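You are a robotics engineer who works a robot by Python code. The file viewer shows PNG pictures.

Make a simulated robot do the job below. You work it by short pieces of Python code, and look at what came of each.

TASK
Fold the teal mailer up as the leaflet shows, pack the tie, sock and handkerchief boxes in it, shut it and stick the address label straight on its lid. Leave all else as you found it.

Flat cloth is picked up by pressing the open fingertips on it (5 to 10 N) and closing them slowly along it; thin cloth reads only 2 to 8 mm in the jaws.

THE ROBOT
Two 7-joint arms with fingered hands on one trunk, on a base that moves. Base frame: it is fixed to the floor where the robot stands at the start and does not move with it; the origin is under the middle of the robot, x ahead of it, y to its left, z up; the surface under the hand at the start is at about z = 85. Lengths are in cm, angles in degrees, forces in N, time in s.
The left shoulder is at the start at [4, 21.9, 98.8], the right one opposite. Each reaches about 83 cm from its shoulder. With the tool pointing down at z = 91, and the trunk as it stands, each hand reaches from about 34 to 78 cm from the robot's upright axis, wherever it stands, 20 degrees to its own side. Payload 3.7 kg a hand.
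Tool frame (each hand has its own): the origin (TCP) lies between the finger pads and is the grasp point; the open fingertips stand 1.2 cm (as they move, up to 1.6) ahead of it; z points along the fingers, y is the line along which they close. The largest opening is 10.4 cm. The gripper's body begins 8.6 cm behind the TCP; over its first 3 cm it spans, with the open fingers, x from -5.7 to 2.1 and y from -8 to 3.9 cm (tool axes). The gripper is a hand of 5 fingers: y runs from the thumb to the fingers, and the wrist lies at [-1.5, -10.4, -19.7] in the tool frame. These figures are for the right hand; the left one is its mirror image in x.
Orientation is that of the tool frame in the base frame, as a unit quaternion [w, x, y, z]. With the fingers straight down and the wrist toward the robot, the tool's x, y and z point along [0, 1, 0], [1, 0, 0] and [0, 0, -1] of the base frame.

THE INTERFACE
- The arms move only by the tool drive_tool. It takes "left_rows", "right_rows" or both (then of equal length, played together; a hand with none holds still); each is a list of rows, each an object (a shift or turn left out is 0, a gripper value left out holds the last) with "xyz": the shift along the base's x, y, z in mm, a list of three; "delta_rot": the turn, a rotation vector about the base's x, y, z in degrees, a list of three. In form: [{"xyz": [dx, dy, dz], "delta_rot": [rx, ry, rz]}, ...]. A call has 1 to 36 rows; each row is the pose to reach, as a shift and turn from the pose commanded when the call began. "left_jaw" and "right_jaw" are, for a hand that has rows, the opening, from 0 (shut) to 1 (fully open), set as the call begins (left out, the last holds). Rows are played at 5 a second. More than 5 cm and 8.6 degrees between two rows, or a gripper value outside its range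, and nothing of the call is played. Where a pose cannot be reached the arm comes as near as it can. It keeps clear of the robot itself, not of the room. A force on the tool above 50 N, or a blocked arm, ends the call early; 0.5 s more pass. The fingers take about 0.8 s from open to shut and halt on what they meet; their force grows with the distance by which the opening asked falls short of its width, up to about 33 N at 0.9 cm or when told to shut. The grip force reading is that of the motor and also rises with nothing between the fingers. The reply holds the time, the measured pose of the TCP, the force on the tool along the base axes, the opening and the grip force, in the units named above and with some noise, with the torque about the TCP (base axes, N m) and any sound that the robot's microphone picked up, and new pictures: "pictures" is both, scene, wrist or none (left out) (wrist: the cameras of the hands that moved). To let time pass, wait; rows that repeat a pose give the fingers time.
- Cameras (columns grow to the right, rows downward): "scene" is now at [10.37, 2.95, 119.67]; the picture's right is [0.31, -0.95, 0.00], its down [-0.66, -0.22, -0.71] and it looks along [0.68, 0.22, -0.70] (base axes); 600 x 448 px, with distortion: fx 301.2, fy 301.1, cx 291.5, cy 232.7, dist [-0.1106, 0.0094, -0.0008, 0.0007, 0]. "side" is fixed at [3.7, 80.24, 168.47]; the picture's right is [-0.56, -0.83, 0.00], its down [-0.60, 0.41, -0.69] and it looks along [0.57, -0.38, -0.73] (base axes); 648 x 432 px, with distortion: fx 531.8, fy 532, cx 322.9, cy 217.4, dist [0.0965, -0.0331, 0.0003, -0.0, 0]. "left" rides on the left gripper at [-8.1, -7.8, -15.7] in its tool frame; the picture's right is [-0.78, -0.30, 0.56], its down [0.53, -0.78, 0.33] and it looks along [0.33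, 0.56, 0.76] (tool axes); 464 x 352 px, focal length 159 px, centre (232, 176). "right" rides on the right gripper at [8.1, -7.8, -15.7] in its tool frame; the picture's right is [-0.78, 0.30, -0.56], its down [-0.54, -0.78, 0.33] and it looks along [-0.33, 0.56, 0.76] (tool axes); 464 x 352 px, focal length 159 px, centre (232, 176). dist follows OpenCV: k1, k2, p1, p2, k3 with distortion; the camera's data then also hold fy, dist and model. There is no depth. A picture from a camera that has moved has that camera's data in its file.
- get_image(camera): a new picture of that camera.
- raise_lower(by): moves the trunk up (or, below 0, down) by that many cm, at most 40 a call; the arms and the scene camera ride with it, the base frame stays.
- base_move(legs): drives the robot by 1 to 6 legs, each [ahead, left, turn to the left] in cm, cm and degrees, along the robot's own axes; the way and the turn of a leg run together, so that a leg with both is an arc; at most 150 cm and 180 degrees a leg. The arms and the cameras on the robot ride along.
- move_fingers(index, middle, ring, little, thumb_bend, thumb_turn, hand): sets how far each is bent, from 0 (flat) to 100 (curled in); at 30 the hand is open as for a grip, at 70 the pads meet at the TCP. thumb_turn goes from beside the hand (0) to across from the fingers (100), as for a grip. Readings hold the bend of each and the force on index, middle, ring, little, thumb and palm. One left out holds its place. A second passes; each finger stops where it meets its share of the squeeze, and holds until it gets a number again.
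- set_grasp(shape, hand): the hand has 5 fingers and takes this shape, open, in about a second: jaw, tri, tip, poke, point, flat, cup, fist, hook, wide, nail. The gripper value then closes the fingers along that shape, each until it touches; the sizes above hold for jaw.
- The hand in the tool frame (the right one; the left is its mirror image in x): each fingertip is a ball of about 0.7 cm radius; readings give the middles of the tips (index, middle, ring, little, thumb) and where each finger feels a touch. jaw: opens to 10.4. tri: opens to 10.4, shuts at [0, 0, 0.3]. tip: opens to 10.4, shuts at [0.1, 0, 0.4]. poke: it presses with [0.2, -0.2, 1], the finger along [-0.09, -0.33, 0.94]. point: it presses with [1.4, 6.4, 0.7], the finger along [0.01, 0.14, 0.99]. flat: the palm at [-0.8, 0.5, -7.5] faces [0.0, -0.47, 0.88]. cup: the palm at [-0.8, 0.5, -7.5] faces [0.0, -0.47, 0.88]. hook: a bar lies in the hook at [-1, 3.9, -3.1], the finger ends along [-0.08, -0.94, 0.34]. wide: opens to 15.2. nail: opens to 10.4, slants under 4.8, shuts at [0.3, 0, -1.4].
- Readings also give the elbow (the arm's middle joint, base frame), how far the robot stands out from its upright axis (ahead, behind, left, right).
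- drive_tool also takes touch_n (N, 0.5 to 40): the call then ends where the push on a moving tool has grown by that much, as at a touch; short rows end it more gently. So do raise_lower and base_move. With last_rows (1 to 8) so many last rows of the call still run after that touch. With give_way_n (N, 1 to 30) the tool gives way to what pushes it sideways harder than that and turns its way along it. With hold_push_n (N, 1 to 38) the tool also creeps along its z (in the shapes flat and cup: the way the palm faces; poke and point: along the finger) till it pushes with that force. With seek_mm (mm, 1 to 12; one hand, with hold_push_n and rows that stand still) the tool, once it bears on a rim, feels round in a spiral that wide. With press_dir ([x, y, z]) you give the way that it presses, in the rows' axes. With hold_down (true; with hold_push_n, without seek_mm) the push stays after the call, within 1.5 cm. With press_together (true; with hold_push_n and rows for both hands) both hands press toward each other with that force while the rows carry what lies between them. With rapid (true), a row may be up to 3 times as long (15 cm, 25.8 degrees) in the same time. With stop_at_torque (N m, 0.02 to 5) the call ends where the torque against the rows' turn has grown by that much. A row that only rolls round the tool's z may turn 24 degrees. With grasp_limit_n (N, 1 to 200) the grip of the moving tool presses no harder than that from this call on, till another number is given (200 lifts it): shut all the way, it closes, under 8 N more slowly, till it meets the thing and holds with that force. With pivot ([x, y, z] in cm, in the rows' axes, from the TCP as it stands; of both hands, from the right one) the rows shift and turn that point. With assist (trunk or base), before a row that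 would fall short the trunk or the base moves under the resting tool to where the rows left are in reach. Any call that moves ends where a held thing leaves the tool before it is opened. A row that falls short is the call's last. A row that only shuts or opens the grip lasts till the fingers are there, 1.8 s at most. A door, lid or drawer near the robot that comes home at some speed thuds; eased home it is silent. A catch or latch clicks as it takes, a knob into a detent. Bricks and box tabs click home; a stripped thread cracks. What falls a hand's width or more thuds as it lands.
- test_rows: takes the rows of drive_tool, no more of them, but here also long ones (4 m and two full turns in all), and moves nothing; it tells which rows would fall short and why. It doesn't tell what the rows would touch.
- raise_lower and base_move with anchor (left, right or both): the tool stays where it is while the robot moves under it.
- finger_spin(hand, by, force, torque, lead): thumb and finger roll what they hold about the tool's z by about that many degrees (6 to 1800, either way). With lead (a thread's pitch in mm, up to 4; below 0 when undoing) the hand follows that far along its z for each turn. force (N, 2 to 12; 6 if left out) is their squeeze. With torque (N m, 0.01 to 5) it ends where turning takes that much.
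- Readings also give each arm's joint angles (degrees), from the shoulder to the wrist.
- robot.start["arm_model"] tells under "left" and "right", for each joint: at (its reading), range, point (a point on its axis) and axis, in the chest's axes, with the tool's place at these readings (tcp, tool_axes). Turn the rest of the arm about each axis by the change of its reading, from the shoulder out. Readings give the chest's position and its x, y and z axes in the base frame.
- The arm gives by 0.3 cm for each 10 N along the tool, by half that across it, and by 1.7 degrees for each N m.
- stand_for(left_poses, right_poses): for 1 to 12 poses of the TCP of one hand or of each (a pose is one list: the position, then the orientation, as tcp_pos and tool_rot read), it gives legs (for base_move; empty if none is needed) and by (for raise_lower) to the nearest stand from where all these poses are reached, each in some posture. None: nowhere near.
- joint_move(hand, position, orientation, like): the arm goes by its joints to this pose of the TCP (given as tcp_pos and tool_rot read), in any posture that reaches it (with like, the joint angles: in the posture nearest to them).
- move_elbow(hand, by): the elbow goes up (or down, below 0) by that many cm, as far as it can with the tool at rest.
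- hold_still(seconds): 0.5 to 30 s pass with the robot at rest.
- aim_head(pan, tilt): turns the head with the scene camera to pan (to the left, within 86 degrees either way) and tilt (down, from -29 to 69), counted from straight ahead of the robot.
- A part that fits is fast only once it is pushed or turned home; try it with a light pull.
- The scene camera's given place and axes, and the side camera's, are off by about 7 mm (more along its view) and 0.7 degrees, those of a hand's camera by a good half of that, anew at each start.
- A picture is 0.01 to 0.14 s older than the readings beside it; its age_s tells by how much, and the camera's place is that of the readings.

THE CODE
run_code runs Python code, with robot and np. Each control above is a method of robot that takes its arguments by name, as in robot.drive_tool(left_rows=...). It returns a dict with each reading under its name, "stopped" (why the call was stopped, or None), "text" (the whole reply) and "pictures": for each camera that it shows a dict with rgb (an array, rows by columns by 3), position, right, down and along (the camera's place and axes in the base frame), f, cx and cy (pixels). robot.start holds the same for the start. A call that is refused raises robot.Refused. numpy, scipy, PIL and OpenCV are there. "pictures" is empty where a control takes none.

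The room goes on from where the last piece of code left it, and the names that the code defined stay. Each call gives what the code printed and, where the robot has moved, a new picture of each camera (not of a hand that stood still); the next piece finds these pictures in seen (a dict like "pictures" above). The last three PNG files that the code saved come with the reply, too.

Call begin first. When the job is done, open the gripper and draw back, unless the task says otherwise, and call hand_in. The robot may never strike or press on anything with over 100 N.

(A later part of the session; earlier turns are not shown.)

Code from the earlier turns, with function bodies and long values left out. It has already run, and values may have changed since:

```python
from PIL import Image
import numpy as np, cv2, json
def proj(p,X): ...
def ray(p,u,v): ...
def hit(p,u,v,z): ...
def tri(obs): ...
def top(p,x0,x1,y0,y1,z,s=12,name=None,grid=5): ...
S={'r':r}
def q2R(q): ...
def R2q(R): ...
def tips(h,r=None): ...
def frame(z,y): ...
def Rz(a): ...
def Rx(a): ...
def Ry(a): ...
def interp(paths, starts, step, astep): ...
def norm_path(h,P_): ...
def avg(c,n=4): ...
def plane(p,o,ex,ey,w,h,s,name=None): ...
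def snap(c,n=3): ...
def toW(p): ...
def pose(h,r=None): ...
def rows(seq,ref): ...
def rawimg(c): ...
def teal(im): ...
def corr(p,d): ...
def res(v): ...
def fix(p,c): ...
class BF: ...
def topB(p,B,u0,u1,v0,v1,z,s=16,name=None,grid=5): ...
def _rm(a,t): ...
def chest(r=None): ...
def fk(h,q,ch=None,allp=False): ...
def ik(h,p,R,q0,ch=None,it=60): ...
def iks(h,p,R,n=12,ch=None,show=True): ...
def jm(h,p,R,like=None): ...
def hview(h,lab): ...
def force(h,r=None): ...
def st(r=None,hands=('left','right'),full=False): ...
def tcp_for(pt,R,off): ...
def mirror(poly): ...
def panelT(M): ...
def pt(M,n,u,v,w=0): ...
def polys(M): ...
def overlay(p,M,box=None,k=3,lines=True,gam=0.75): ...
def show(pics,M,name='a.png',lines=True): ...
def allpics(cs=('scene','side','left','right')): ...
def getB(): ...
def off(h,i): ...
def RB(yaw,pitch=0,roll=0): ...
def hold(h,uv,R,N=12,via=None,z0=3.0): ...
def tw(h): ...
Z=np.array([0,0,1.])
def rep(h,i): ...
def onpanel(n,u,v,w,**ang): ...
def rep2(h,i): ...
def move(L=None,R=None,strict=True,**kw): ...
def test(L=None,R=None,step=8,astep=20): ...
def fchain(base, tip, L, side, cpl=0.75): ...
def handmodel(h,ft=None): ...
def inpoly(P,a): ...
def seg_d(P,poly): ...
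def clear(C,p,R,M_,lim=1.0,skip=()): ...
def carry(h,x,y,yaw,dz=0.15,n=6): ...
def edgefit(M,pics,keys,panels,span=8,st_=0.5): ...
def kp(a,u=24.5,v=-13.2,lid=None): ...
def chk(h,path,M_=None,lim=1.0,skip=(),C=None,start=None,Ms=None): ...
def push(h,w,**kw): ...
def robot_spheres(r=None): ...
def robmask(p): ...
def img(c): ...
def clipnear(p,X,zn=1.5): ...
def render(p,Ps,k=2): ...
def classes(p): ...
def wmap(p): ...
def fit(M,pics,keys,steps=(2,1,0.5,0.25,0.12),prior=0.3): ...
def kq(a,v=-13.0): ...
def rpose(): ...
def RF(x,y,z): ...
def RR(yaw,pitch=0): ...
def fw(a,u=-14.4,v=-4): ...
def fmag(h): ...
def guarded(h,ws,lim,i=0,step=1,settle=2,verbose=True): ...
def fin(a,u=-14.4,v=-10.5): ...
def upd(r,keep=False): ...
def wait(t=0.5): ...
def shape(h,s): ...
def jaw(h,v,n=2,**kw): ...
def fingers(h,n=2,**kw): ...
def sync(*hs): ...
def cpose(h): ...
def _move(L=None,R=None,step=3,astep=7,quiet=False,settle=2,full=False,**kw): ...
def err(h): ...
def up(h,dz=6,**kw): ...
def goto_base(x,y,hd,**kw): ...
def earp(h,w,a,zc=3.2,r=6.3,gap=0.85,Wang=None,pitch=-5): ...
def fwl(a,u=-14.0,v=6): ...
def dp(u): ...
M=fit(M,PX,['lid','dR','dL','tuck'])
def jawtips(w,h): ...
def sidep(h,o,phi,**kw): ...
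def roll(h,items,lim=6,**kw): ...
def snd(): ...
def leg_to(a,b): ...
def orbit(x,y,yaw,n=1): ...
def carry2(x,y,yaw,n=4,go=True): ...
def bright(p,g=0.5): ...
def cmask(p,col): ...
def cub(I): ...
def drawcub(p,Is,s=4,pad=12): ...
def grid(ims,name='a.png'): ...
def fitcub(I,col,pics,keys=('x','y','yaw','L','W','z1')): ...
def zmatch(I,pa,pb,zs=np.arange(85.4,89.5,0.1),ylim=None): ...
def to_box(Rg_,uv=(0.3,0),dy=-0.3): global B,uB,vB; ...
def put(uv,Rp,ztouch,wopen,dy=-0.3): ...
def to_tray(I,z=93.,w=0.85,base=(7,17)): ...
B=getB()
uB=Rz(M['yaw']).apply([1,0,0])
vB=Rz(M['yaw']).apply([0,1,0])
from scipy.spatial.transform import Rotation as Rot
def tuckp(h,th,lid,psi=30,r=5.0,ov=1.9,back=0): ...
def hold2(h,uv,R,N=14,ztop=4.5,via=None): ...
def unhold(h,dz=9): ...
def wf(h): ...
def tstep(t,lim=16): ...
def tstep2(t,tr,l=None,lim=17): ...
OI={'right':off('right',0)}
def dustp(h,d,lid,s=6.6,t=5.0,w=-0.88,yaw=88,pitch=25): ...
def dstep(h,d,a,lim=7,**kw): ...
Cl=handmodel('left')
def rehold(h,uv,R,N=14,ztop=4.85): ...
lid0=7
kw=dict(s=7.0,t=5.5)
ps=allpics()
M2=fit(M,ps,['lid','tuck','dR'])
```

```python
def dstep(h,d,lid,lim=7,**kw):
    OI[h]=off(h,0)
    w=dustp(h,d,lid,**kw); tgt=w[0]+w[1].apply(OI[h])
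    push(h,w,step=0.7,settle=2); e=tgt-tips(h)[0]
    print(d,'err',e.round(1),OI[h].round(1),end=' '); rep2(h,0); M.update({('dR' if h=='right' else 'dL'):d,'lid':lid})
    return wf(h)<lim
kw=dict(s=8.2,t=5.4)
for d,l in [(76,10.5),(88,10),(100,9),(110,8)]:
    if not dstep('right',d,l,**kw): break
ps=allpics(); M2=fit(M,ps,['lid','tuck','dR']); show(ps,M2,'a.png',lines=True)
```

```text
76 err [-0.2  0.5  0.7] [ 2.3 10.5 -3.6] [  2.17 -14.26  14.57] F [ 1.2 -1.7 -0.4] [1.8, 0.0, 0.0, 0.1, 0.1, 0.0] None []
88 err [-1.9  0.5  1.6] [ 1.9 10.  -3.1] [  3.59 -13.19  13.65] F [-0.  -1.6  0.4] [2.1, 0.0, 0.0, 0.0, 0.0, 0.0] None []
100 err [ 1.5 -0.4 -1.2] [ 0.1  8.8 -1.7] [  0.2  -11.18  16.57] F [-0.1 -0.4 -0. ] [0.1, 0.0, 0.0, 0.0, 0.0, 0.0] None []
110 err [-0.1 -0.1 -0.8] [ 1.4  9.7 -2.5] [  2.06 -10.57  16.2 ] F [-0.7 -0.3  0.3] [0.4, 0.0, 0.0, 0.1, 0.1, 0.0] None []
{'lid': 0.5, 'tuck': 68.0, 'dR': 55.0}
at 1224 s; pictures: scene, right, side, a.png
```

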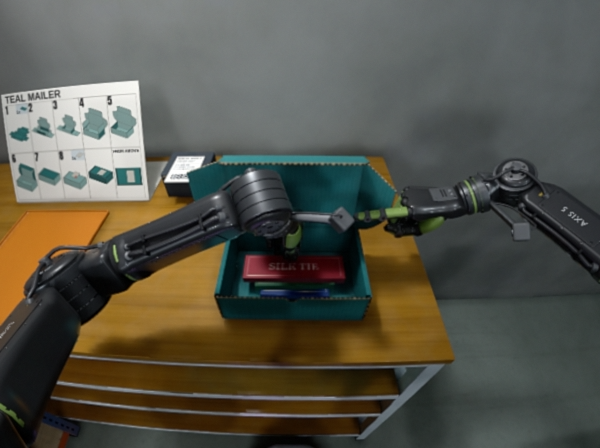

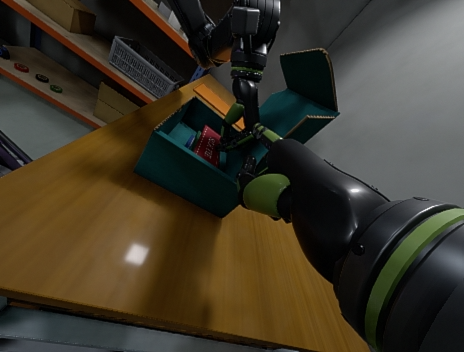

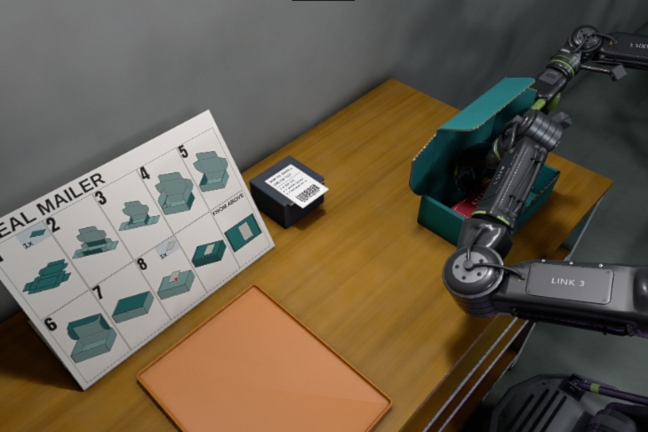

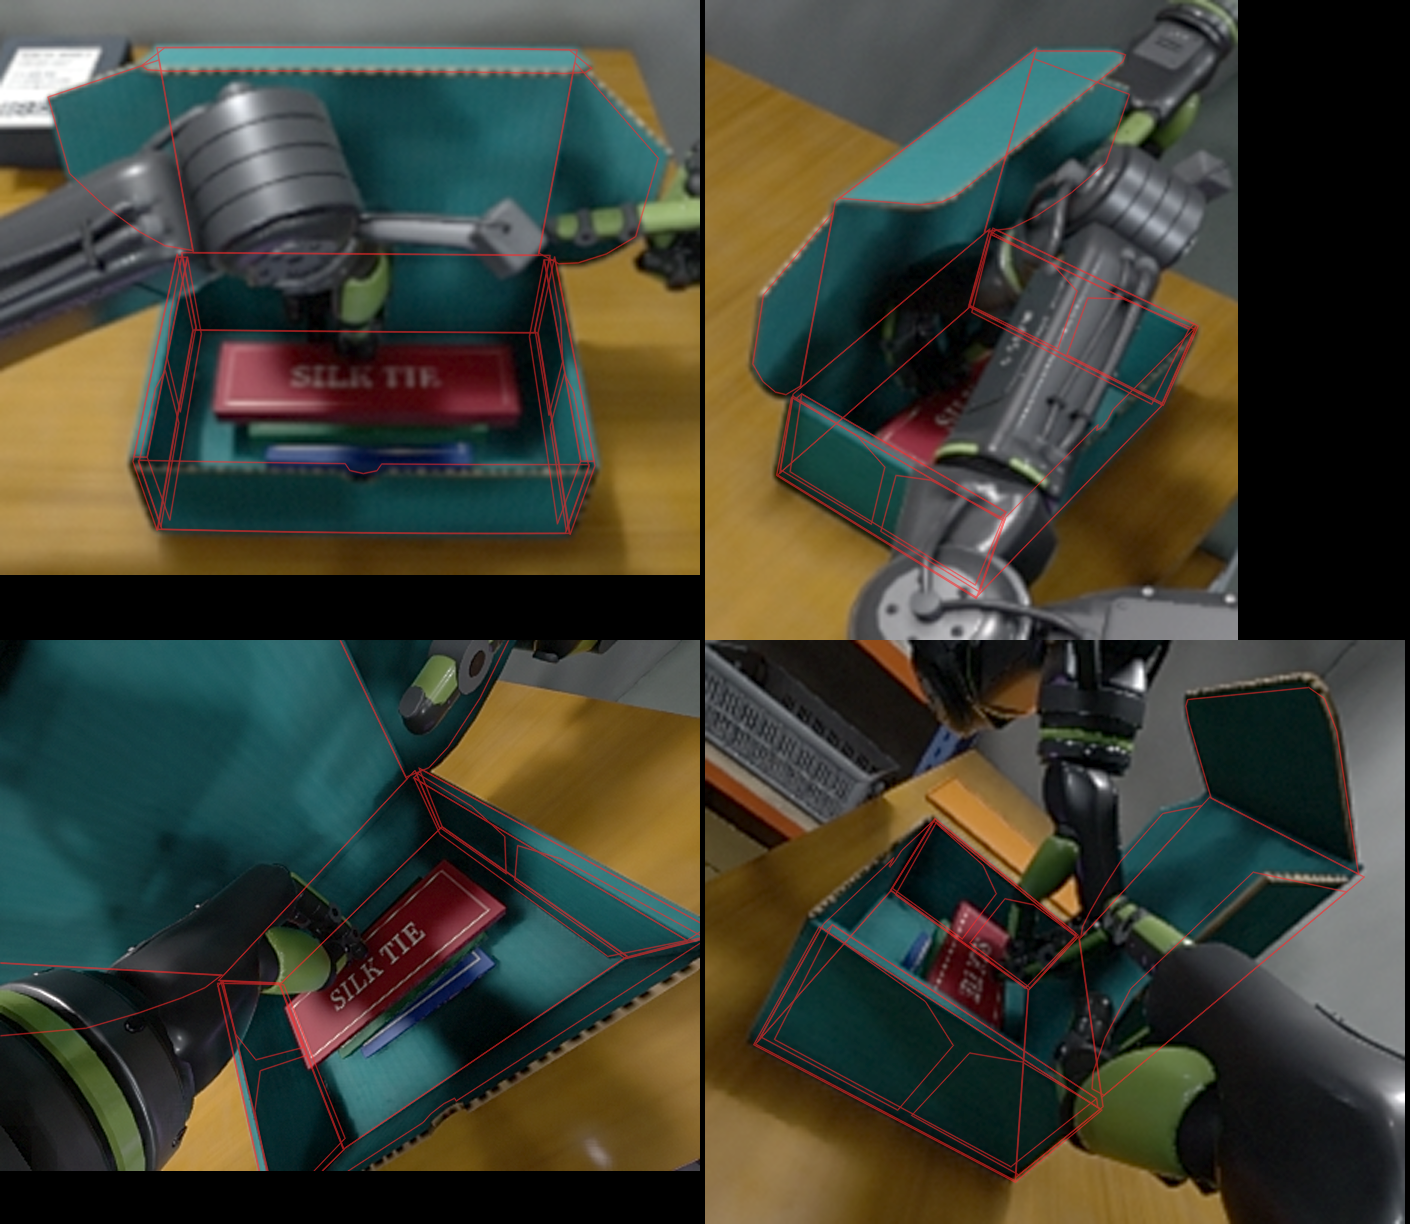

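```python
p,R=cpose('right')
move(R=[(p-uB*2,R),(p-uB*2-vB*14,R)],step=1.5,quiet=True)
jaw('right',0.6,4); jaw('right',0.0,5); print(S['r']['right_bend'],S['r']['right_fingertips'])
ps=allpics(); M2=fit({**M,'lid':1,'dR':53},ps,['lid','tuck','dR']); M.update(M2)
def sideR(h,a):
    sg=1 if h=='right' else -1; a=np.radians(a)
    z=np.cos(a)*vB*sg+np.sin(a)*uB; y=np.cos(a)*uB-np.sin(a)*vB*sg
    return Rot.from_matrix(np.c_[np.cross(y,z),y,z])
def dustq(h,d,lid,s=8.8,t=5.0,w=-0.88):
    sg=-1 if h=='right' else 1; n='dR' if h=='right' else 'dL'
    P=onpanel(n,16+s,sg*(11.65+t),w,**{n:d,'lid':lid}); R=sideR(h,np.interp(d,[70,125],[0,30]))
    return (tcp_for(P,R,OI[h]),R)
OI['right']=off('right',0)
seq=[(M['dR'],M['lid']),(65,7),(80,5),(92,3),(104,1),(115,-1),(125,-3)]
s0=dustq('right',M['dR'],M['lid'],w=-2.5); pre=(s0[0]-vB*6,s0[1])
path=[(pre[0]-vB*3+Z*2,RB(80,55)),pre,s0]+[dustq('right',d,l) for d,l in seq]
print(test(R=path))
chk('right',path,lim=1.0,Ms=[dict(dR=M['dR'],lid=M['lid'])]*3+[dict(dR=d,lid=l) for d,l in seq])
```

```text
[70.0, 72.0, 71.0, 71.0, 77.0, 100.0] [[0.62, 0.61, 0.44], [-1.19, 0.08, 0.16], [-2.75, 0.35, 0.02], [-4.3, 0.57, -1.15], [-0.1, 0.24, -0.04]]
{'lid': 3.0, 'tuck': 66.5, 'dR': 55.0}
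True
  seg 3 {'index/dR': -0.0, 'middle/dR': -0.2, 'ring/dR': 0.1, 'thumb/dR': 0.1}
  seg 4 {'index/dR': -0.0, 'middle/dR': -0.1, 'ring/dR': 0.1, 'thumb/dR': 0.2}
  seg 5 {'index/dR': -0.0, 'middle/dR': -0.0, 'ring/dR': 0.2, 'thumb/dR': 0.3}
  seg 6 {'index/dR': -0.0, 'middle/dR': 0.1, 'ring/dR': 0.3, 'thumb/dR': 0.3}
  seg 7 {'index/dR': -0.0, 'middle/dR': 0.2, 'ring/dR': 0.3, 'thumb/dR': 0.4}
  seg 8 {'index/dR': -0.0, 'middle/dR': 0.2, 'ring/dR': 0.3, 'thumb/dR': 0.4}
  seg 9 {'index/dR': -0.0, 'middle/dR': 0.2, 'ring/dR': 0.3, 'thumb/dR': 0.4}
at 1232 s; pictures: scene, right, side
```

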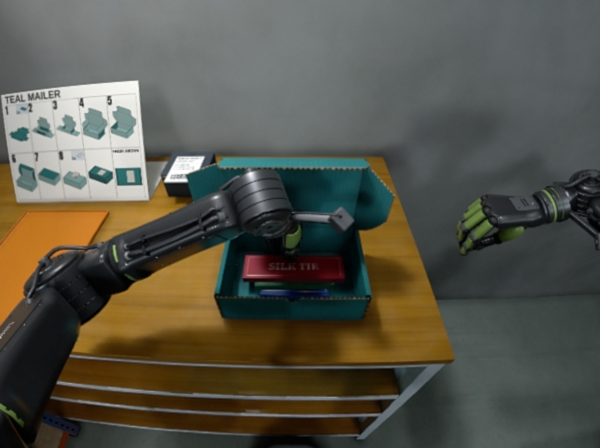

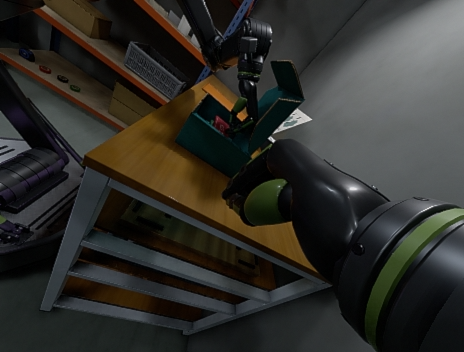

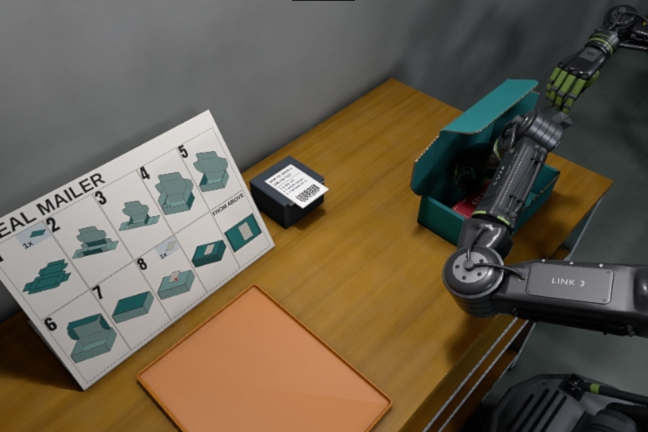

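```python
move(R=path[:2],quiet=True); move(R=s0,step=1,touch_n=2,quiet=True)
def qstep(h,d,lid,lim=7,**kw):
    w=dustq(h,d,lid,**kw); tgt=w[0]+w[1].apply(OI[h])
    push(h,w,step=0.7,astep=5,settle=2); e=tgt-tips(h)[0]
    print(d,'err',e.round(1),end=' '); rep2(h,0); M.update({('dR' if h=='right' else 'dL'):d,'lid':lid})
    return wf(h)<lim
for d,l in seq[:5]:
    if not qstep('right',d,l): break
ps=allpics(); M2=fit(M,ps,['lid','tuck','dR']); show(ps,M2,'a.png',lines=True)
```

```text
55.0 err [ 0.2  0.2 -0.2] [  4.16 -15.44  16.82] F [-0.1  0.2  0.1] [0.1, 0.0, 0.0, 0.0, 0.0, 0.0] None []
65 err [ 0.1  0.2 -0.2] [  3.14 -14.75  16.48] F [ 0.  -0.4 -0.2] [0.1, 0.0, 0.0, 0.0, 0.0, 0.0] None []
80 err [ 0.1  0.1 -0. ] [  2.82 -13.52  16.43] F [ 0.  -1.1 -0.3] [0.0, 0.0, 0.1, 0.0, 0.0, 0.0] None []
92 err [ 0.1  0.  -0.3] [  2.85 -12.38  16.85] F [ 0.4 -1.8 -0.3] [0.0, 0.0, 0.0, 0.0, 0.0, 0.0] None []
104 err [ 0.6  0.1 -0.1] [  2.65 -11.4   16.91] F [-0.4 -1.9  0.2] [0.1, 0.1, 0.0, 0.1, 0.1, 0.1] None []
{'lid': 4.0, 'tuck': 67.5, 'dR': 104.5}
at 1247 s; pictures: scene, right, side, a.png
```

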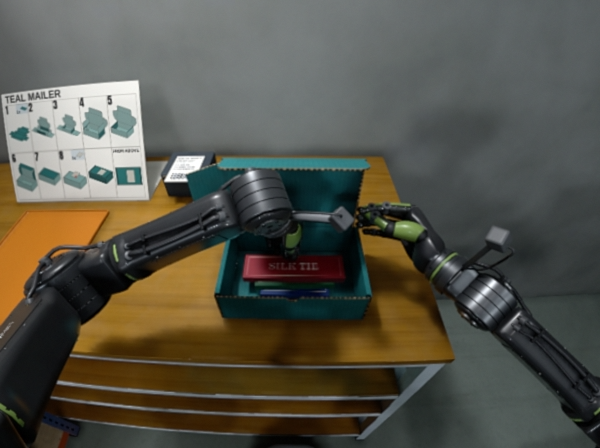

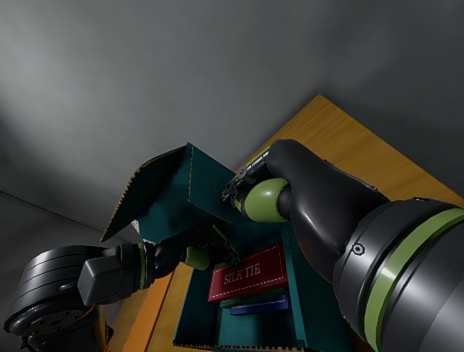

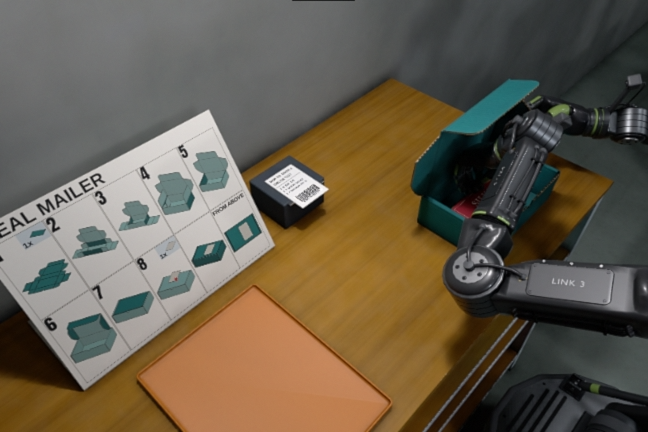

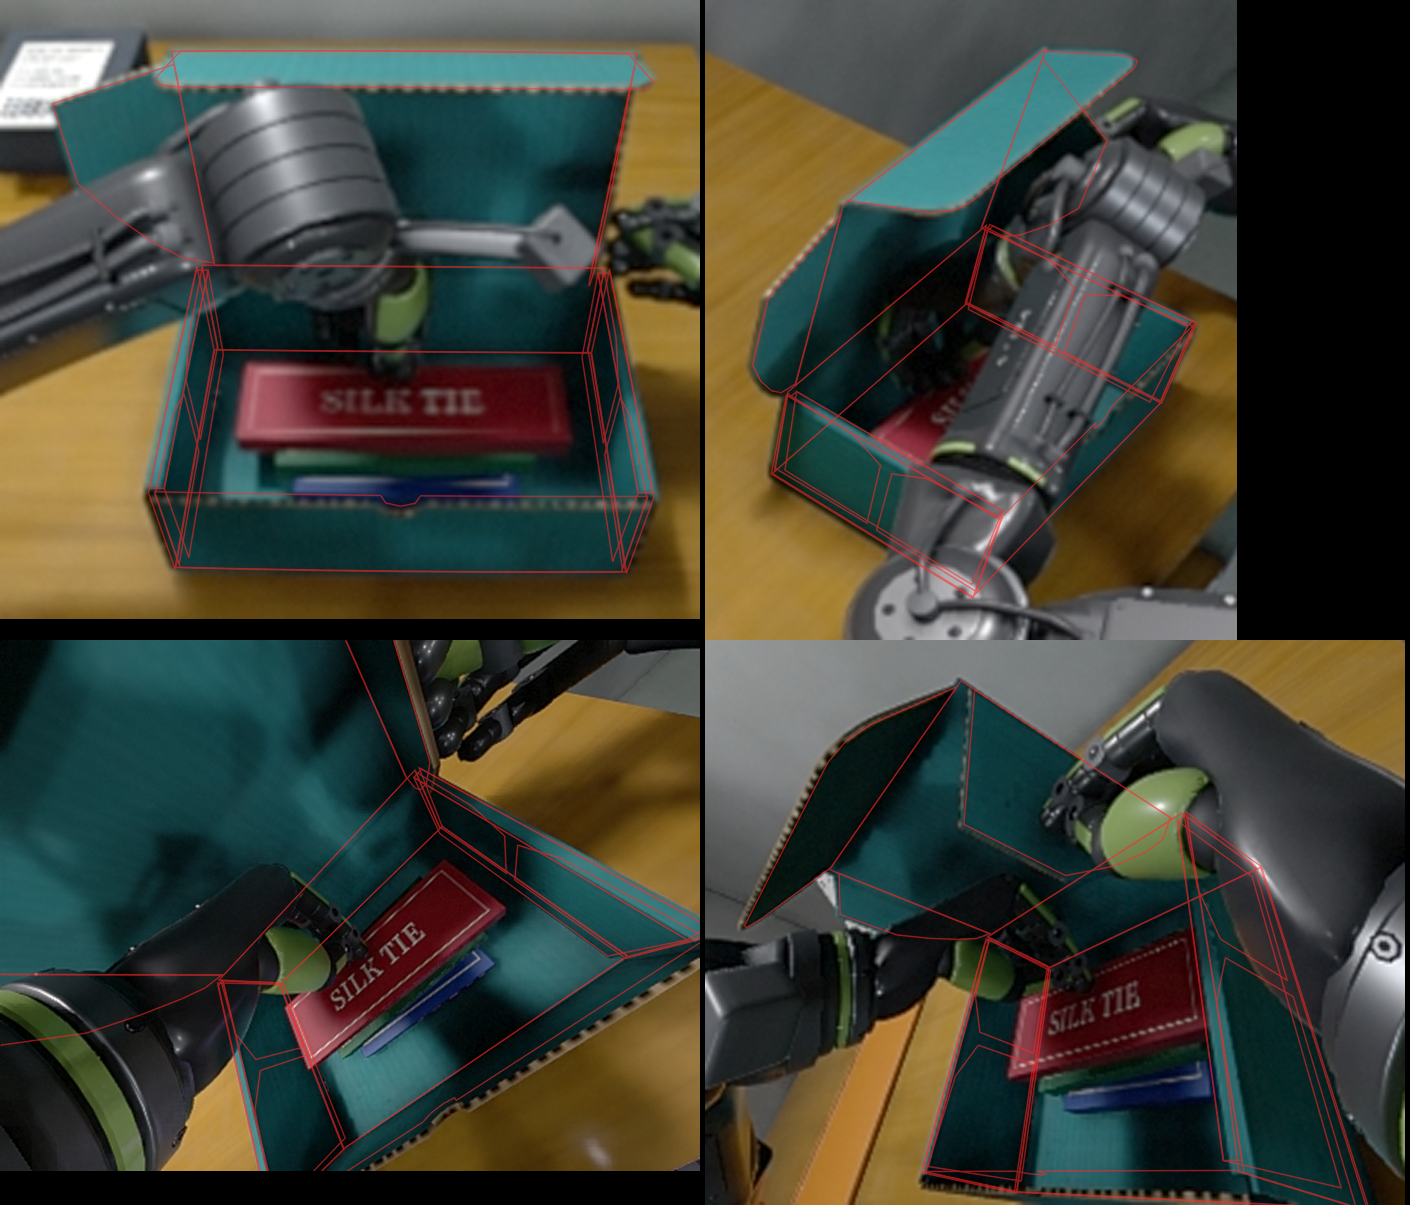

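```python
qstep('right',115,1); qstep('right',126,-1)
ps=allpics(); M2=fit(M,ps,['lid','tuck','dR'])
for d,l in [(110,1),(95,2)]: qstep('right',d,l)
w=dustq('right',85,2,w=-3); move(R=w,step=1,quiet=True)
ps=[avg(c_,2) for c_ in ('scene','side','left','right')]; M2=fit({**M,'dR':90},ps,['lid','tuck','dR']); M2=edgefit(M2,ps,['dR'],['dR']); show(ps,M2,'a.png',lines=True); M.update(M2)
```

```text
115 err [ 0.9  0.1 -0. ] [  2.5  -10.41  16.8 ] F [-0.5 -1.7 -0.1] [0.0, 0.1, 0.1, 0.0, 0.0, 0.0] None []
126 err [ 1.1  0.1 -0. ] [ 2.92 -9.5  16.96] F [-1.  -2.  -0.1] [0.0, 0.0, 0.0, 0.0, 0.0, 0.1] None []
{'lid': 1.0, 'tuck': 67.0, 'dR': 139.5}
110 err [ 1.   0.1 -0.1] [  2.27 -10.91  16.83] F [-0.2 -0.6  0.1] [0.1, 0.0, 0.0, 0.0, 0.1, 0.0] None []
95 err [ 1.   0.2 -0. ] [  2.12 -12.28  16.73] F [-0.3 -0.4  0. ] [0.0, 0.1, 0.1, 0.1, 0.1, 0.0] None []
{'lid': 3.5, 'tuck': 66.5, 'dR': 86.5}
edge {'dR': 88.5}
at 1253 s; pictures: scene, right, side, a.png
```

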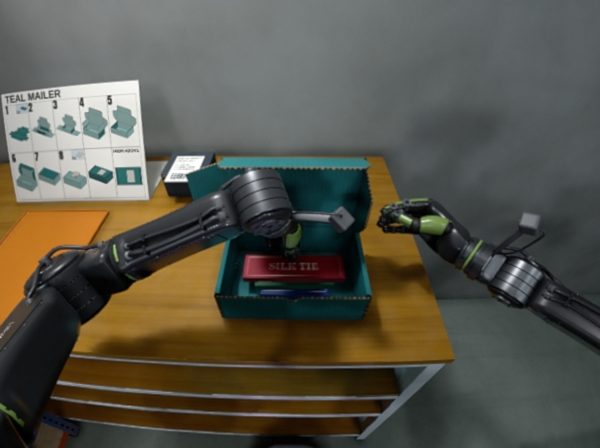

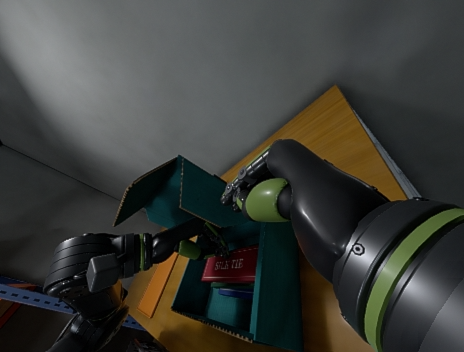

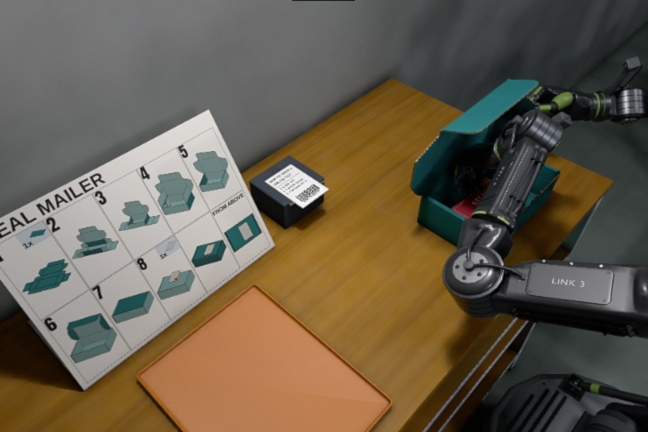

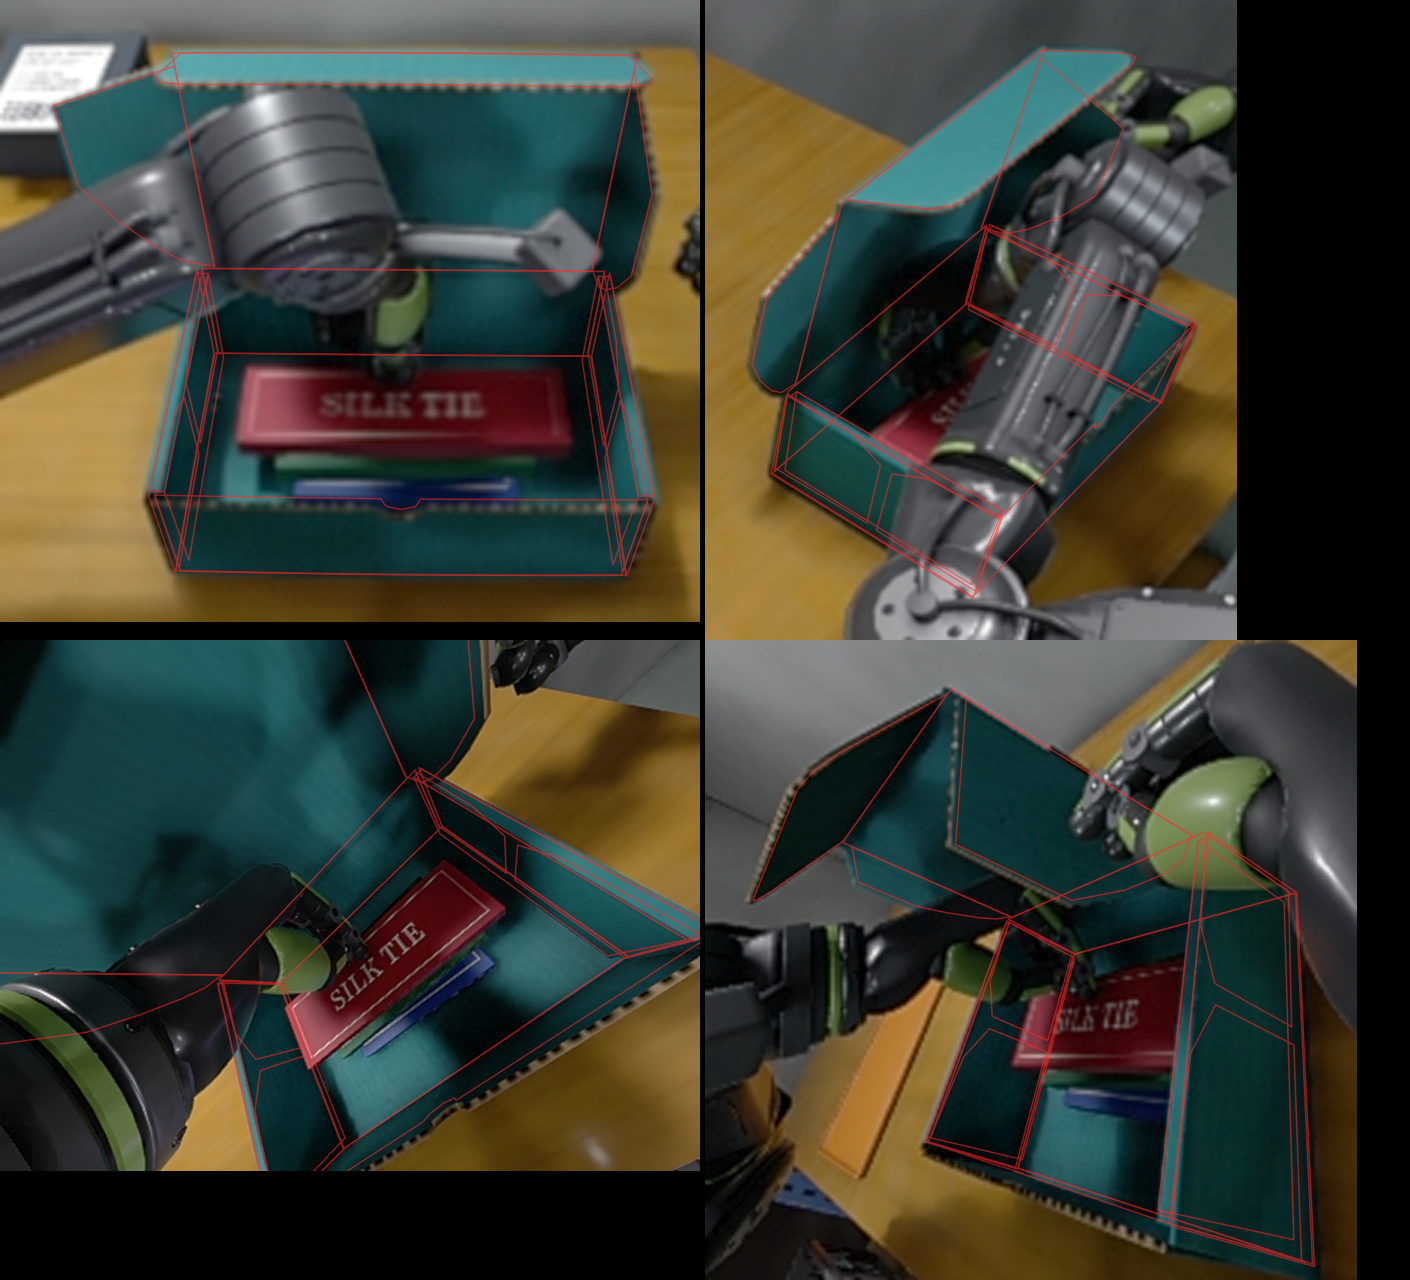

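```python
for d,l in [(95,2),(112,1),(124,-0.5),(132,-2)]: qstep('right',d,l)
for d,l in [(115,1),(98,2)]: qstep('right',d,l)
w=dustq('right',85,2,w=-3); move(R=w,step=1,quiet=True)
ps=[avg(c_,2) for c_ in ('scene','side','left','right')]; M2=fit({**M,'dR':90},ps,['lid','tuck','dR']); M2=edgefit(M2,ps,['dR'],['dR']); show(ps,M2,'a.png',lines=True); M.update(M2)
```

```text
95 err [ 1.1  0.3 -0. ] [  2.01 -12.35  16.69] F [-0.2 -0.2 -0. ] [0.0, 0.0, 0.1, 0.0, 0.0, 0.0] None []
112 err [ 0.9  0.1 -0.1] [  2.39 -10.69  16.83] F [-0.6 -1.4  0. ] [0.0, 0.0, 0.0, 0.1, 0.0, 0.0] None []
124 err [ 1.1 -0.1 -0.1] [ 2.83 -9.51 16.97] F [-1.  -1.9  0.2] [0.0, 0.0, 0.0, 0.0, 0.0, 0.0] None []
132 err [ 1.  -0.1  0. ] [ 3.49 -8.9  16.95] F [-0.9 -2.3 -0.2] [0.0, 0.0, 0.0, 0.0, 0.0, 0.1] None []
115 err [ 0.9  0.  -0.2] [  2.52 -10.34  16.94] F [-0.4 -1.   0.2] [0.0, 0.0, 0.0, 0.0, 0.1, 0.0] None []
98 err [ 0.8  0.1 -0.2] [  2.22 -11.92  16.87] F [ 0.2 -0.2  0.5] [0.0, 0.1, 0.0, 0.1, 0.1, 0.0] None []
{'lid': 3.5, 'tuck': 68.5, 'dR': 94.5}
edge {'dR': 97.0}
at 1262 s; pictures: scene, side, a.png
```

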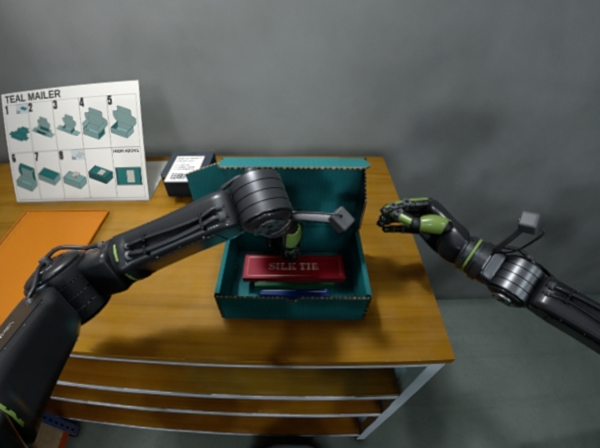

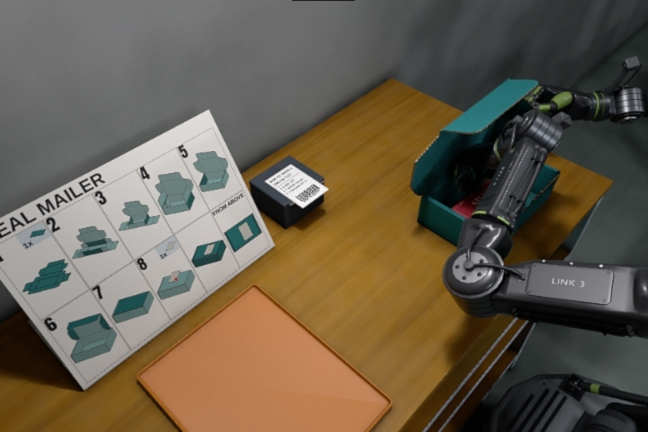

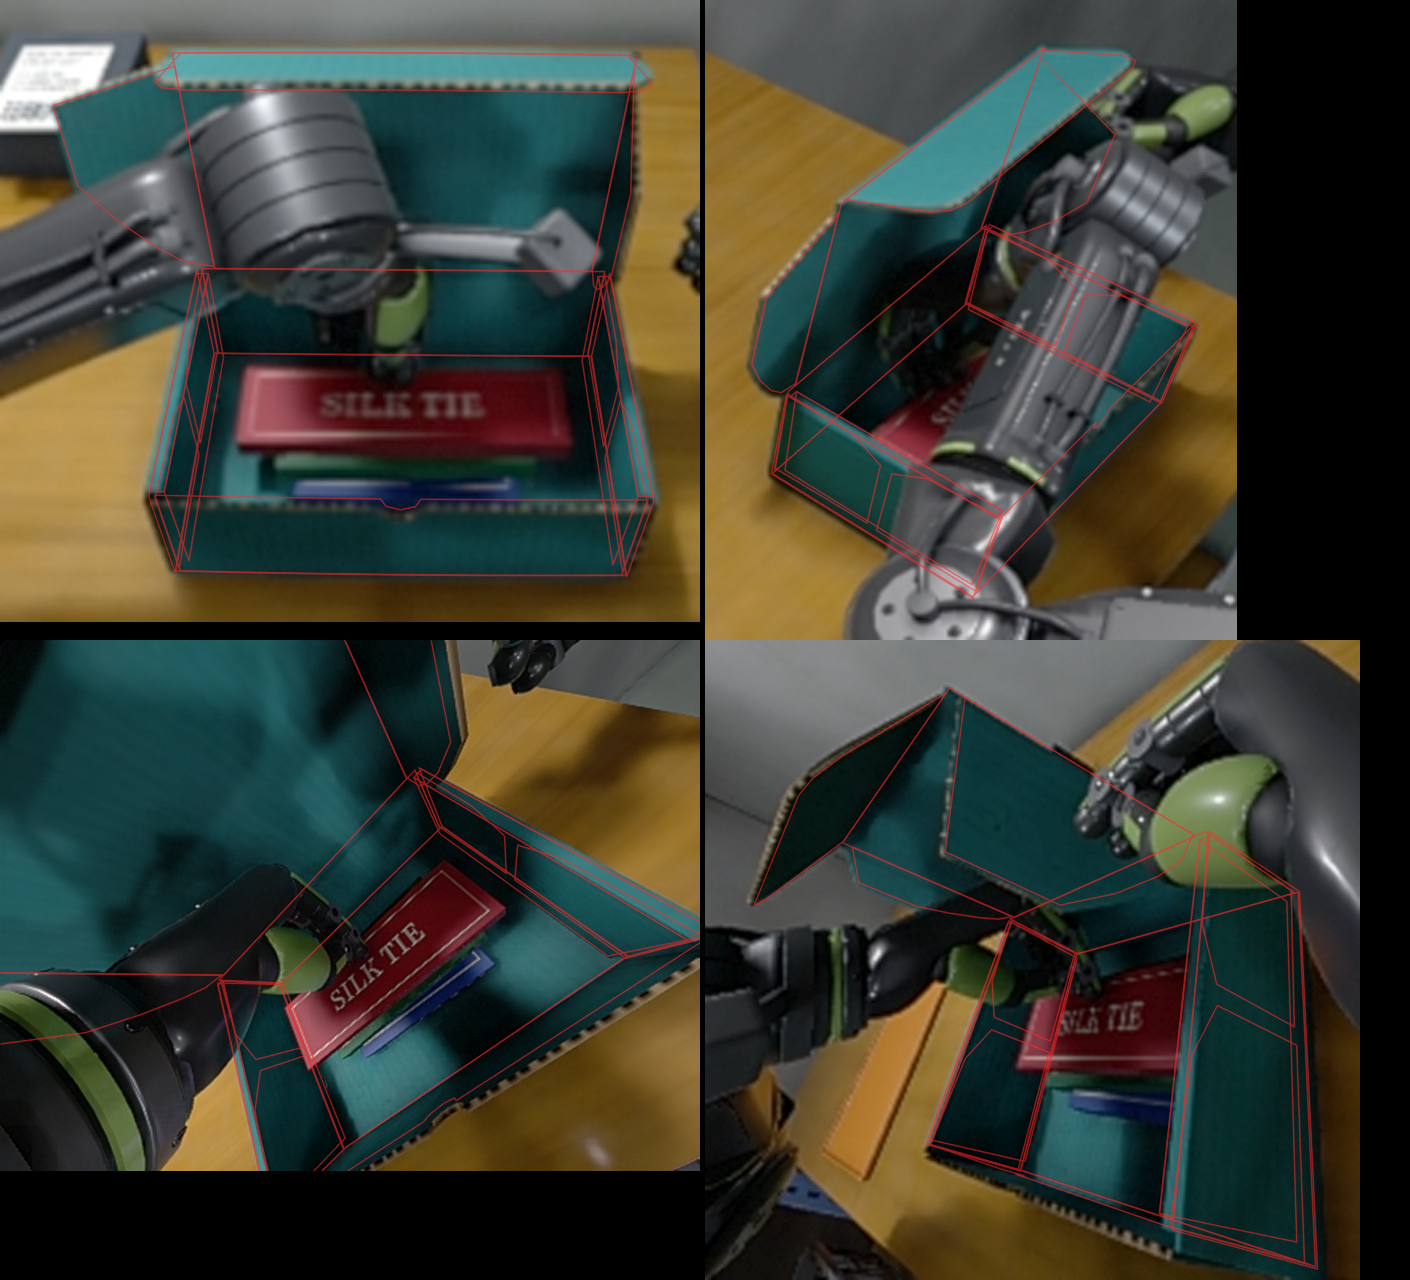

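```python
M['dR']=95
p,R=cpose('right'); move(R=[(p-vB*5-uB*2,R),(np.array([44,-32,106.]),RB(50,20))],quiet=True)
sync('left'); p,R=pose('left'); move(L=(p+Z*1.5-uB*0.5,R),step=0.8,quiet=True); sync('left'); p,R=pose('left')
pthL=[(p-uB*4.5+Z*1.5,R),(p-uB*6+Z*7,RB(-20,5)),(np.array([46,20,103.]),RB(-60,30))]
chk('left',pthL,lim=1.0); assert test(L=pthL); move(L=pthL,step=2,quiet=True)
jaw('right',0.5,3); jaw('right',0.0,5)
R_=RB(12,-5); o_=off('right',0)
pthR=[(tcp_for(B(-5,-2,14),R_,o_),R_),(tcp_for(B(-3,0,8.5),R_,o_),R_),(tcp_for(B(1.8,0,6.6),R_,o_),R_)]
chk('right',pthR,lim=1.0); assert test(R=pthR); move(R=pthR,step=1.5,quiet=True); print(force('right').round(1))
def press(h,uv,R,N=14,ztop=4.85):
    k={'left':'L','right':'R'}[h]; o=off(h,0)
    move(**{k:(tcp_for(B(uv[0],uv[1],ztop+0.1),R,o),R)},step=0.4,touch_n=2.5,settle=0,quiet=True); assert S['r']['stopped']
    p,_=pose(h); move(**{k:(p,pose(h)[1])},hold_push_n=N,press_dir=[0,0,-1],hold_down=True,settle=8,full=True)
    print([B.inv(t).round(1).tolist() for t in tips(h)])
press('right',(1.8,0),R_)
jaw('left',0.5,3); jaw('left',0.0,6); wait(1); print(S['r']['left_fingertips'])
ps=allpics(); M2=fit(M,ps,['lid','tuck','dL']); M.update(M2); show(ps,M2,'a.png',lines=True)
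print(clear(handmodel('right'),*pose('right'),{**M,'dL':130},2,skip=('base',)))
```

```text
right hand would fall short: row 4, 5, 6 (row 4: joint 1, 2 at its end (1 is at the shoulder); short by 2.0 cm and 3.0 degrees; another posture of the arm reaches the last pose; with assist the robot looks for a place from which the rows are in reach)
right fingertips at the last pose, as now bent (base frame): [[54.1, 6.5, 91.6], [54.6, 4.7, 91.8], [55.6, 3.4, 92.0], [56.5, 2.2, 93.2], [54.2, 5.6, 92.1]]
Traceback (most recent call last):
  File "code135", line 9, in <module>
    chk('right',pthR,lim=1.0); assert test(R=pthR); move(R=pthR,step=1.5,quiet=True); print(force('right').round(1))
                                      ~~~~^^^^^^^^
AssertionError
at 1280 s; pictures: scene, right, left, side
```

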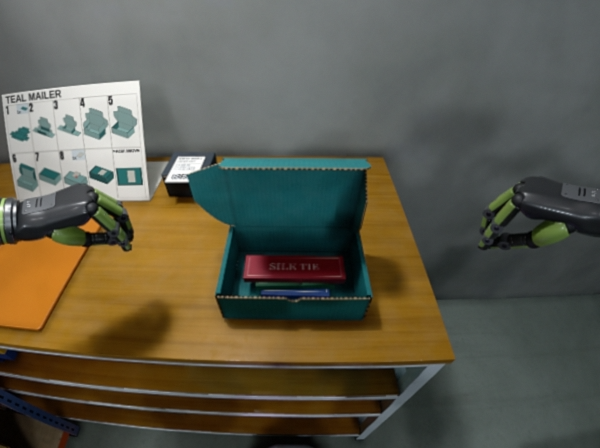

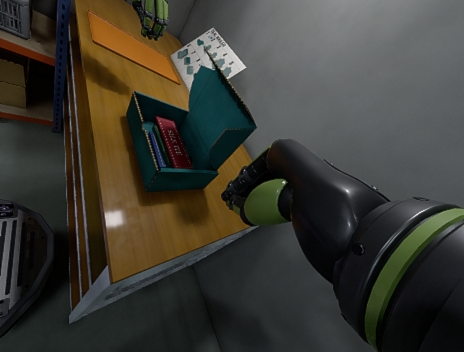

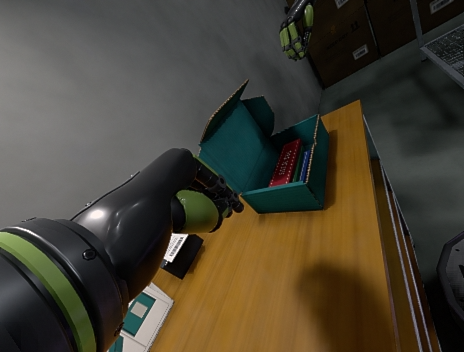

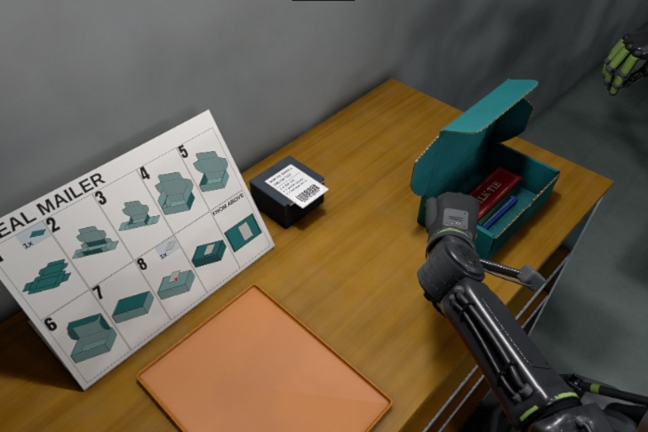

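```python
st(full=True)
r=upd(robot.move_elbow(hand='right',by=-8),True); st(hands=('right',),full=True); sync('right')
print(test(R=pthR))
```

```text
left p [ 45.91  19.93 102.96] z [ 0.25 -0.43 -0.87] y [ 0.43 -0.75  0.5 ] F [0. 0. 0.] w 0.0 ff [0.0, 0.0, 0.1, 0.1, 0.0, 0.0]
   j [37.5, 93.6, -38.7, 119.3, 146.3, -38.1, -62.3] elb [ 11.  48. 116.] bend [72.0, 72.0, 71.0, 71.0, 79.0, 100.0] tips [[45.3, 19.7, 102.6], [47.0, 20.4, 102.8], [48.5, 21.0, 103.2], [49.6, 22.2, 104.4], [46.4, 19.3, 103.9]]
right p [ 43.84 -32.1  106.04] z [ 0.22  0.26 -0.94] y [0.6  0.72 0.34] F [0.2 0.  0. ] w 0.0 ff [0.0, 0.1, 0.0, 0.1, 0.0, 0.1]
   j [57.7, 98.7, -46.8, 126.2, -55.0, 43.5, 150.2] elb [  8. -59. 118.] bend [70.0, 72.0, 71.0, 71.0, 76.0, 100.0] tips [[43.7, -31.3, 105.8], [44.9, -32.7, 105.8], [46.2, -33.6, 106.2], [47.2, -34.6, 107.4], [44.0, -32.1, 106.1]]
right p [ 43.92 -32.16 106.05] z [ 0.22  0.26 -0.94] y [0.6  0.72 0.34] F [1.  0.2 0.1] w 0.0 ff [0.0, 0.0, 0.0, 0.0, 0.0, 0.0]
   j [161.9, 101.0, -141.6, 126.5, -68.8, 57.8, 160.0] elb [ 11. -58. 110.] bend [72.0, 72.0, 71.0, 71.0, 76.0, 100.0] tips [[43.3, -31.8, 105.7], [44.7, -32.6, 105.9], [46.3, -33.7, 106.2], [47.3, -34.7, 107.5], [44.4, -31.5, 106.7]]
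right hand would fall short: row 2, 4, 5, 6 (row 2: joint 2, 7 at its end (1 is at the shoulder); short by 2.7 cm and 5.0 degrees; another posture of the arm reaches the last pose; with assist the robot looks for a place from which the rows are in reach)
right fingertips at the last pose, as now bent (base frame): [[53.5, 6.4, 91.9], [54.4, 5.0, 91.8], [55.5, 3.4, 92.0], [56.4, 2.2, 93.2], [54.8, 6.3, 92.3]]
False
at 1285 s; pictures: scene, side
```

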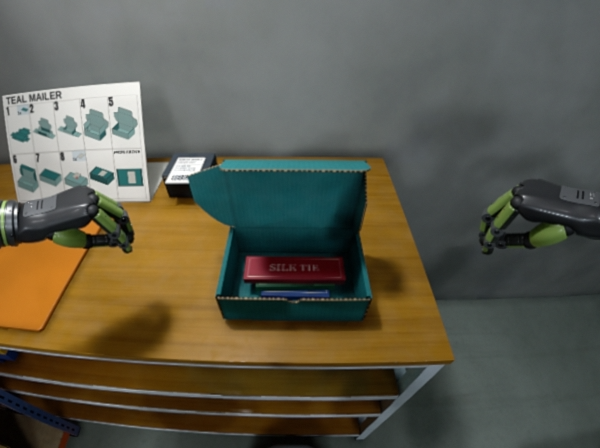

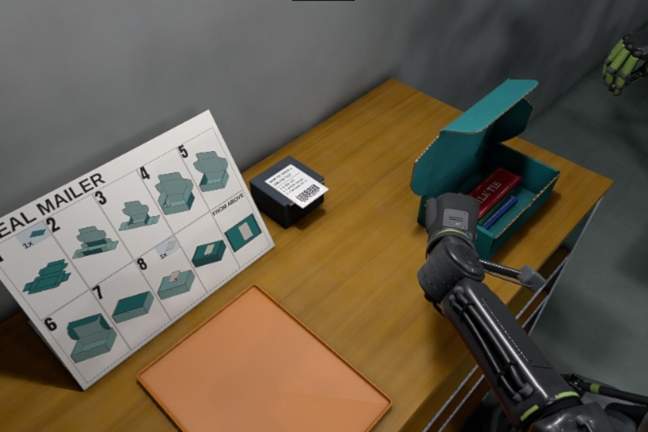

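```python
upd(robot.aim_head(pan=-75,tilt=45)); p=img('scene')
im=top(p,-70,110,-190,-10,0,4.5,'a.png',grid=20)
upd(robot.aim_head(pan=0,tilt=45))
Image.fromarray(p['rgb']).save('b.png')
```

```text
at 1288 s; pictures: scene, side, a.png, b.png
```

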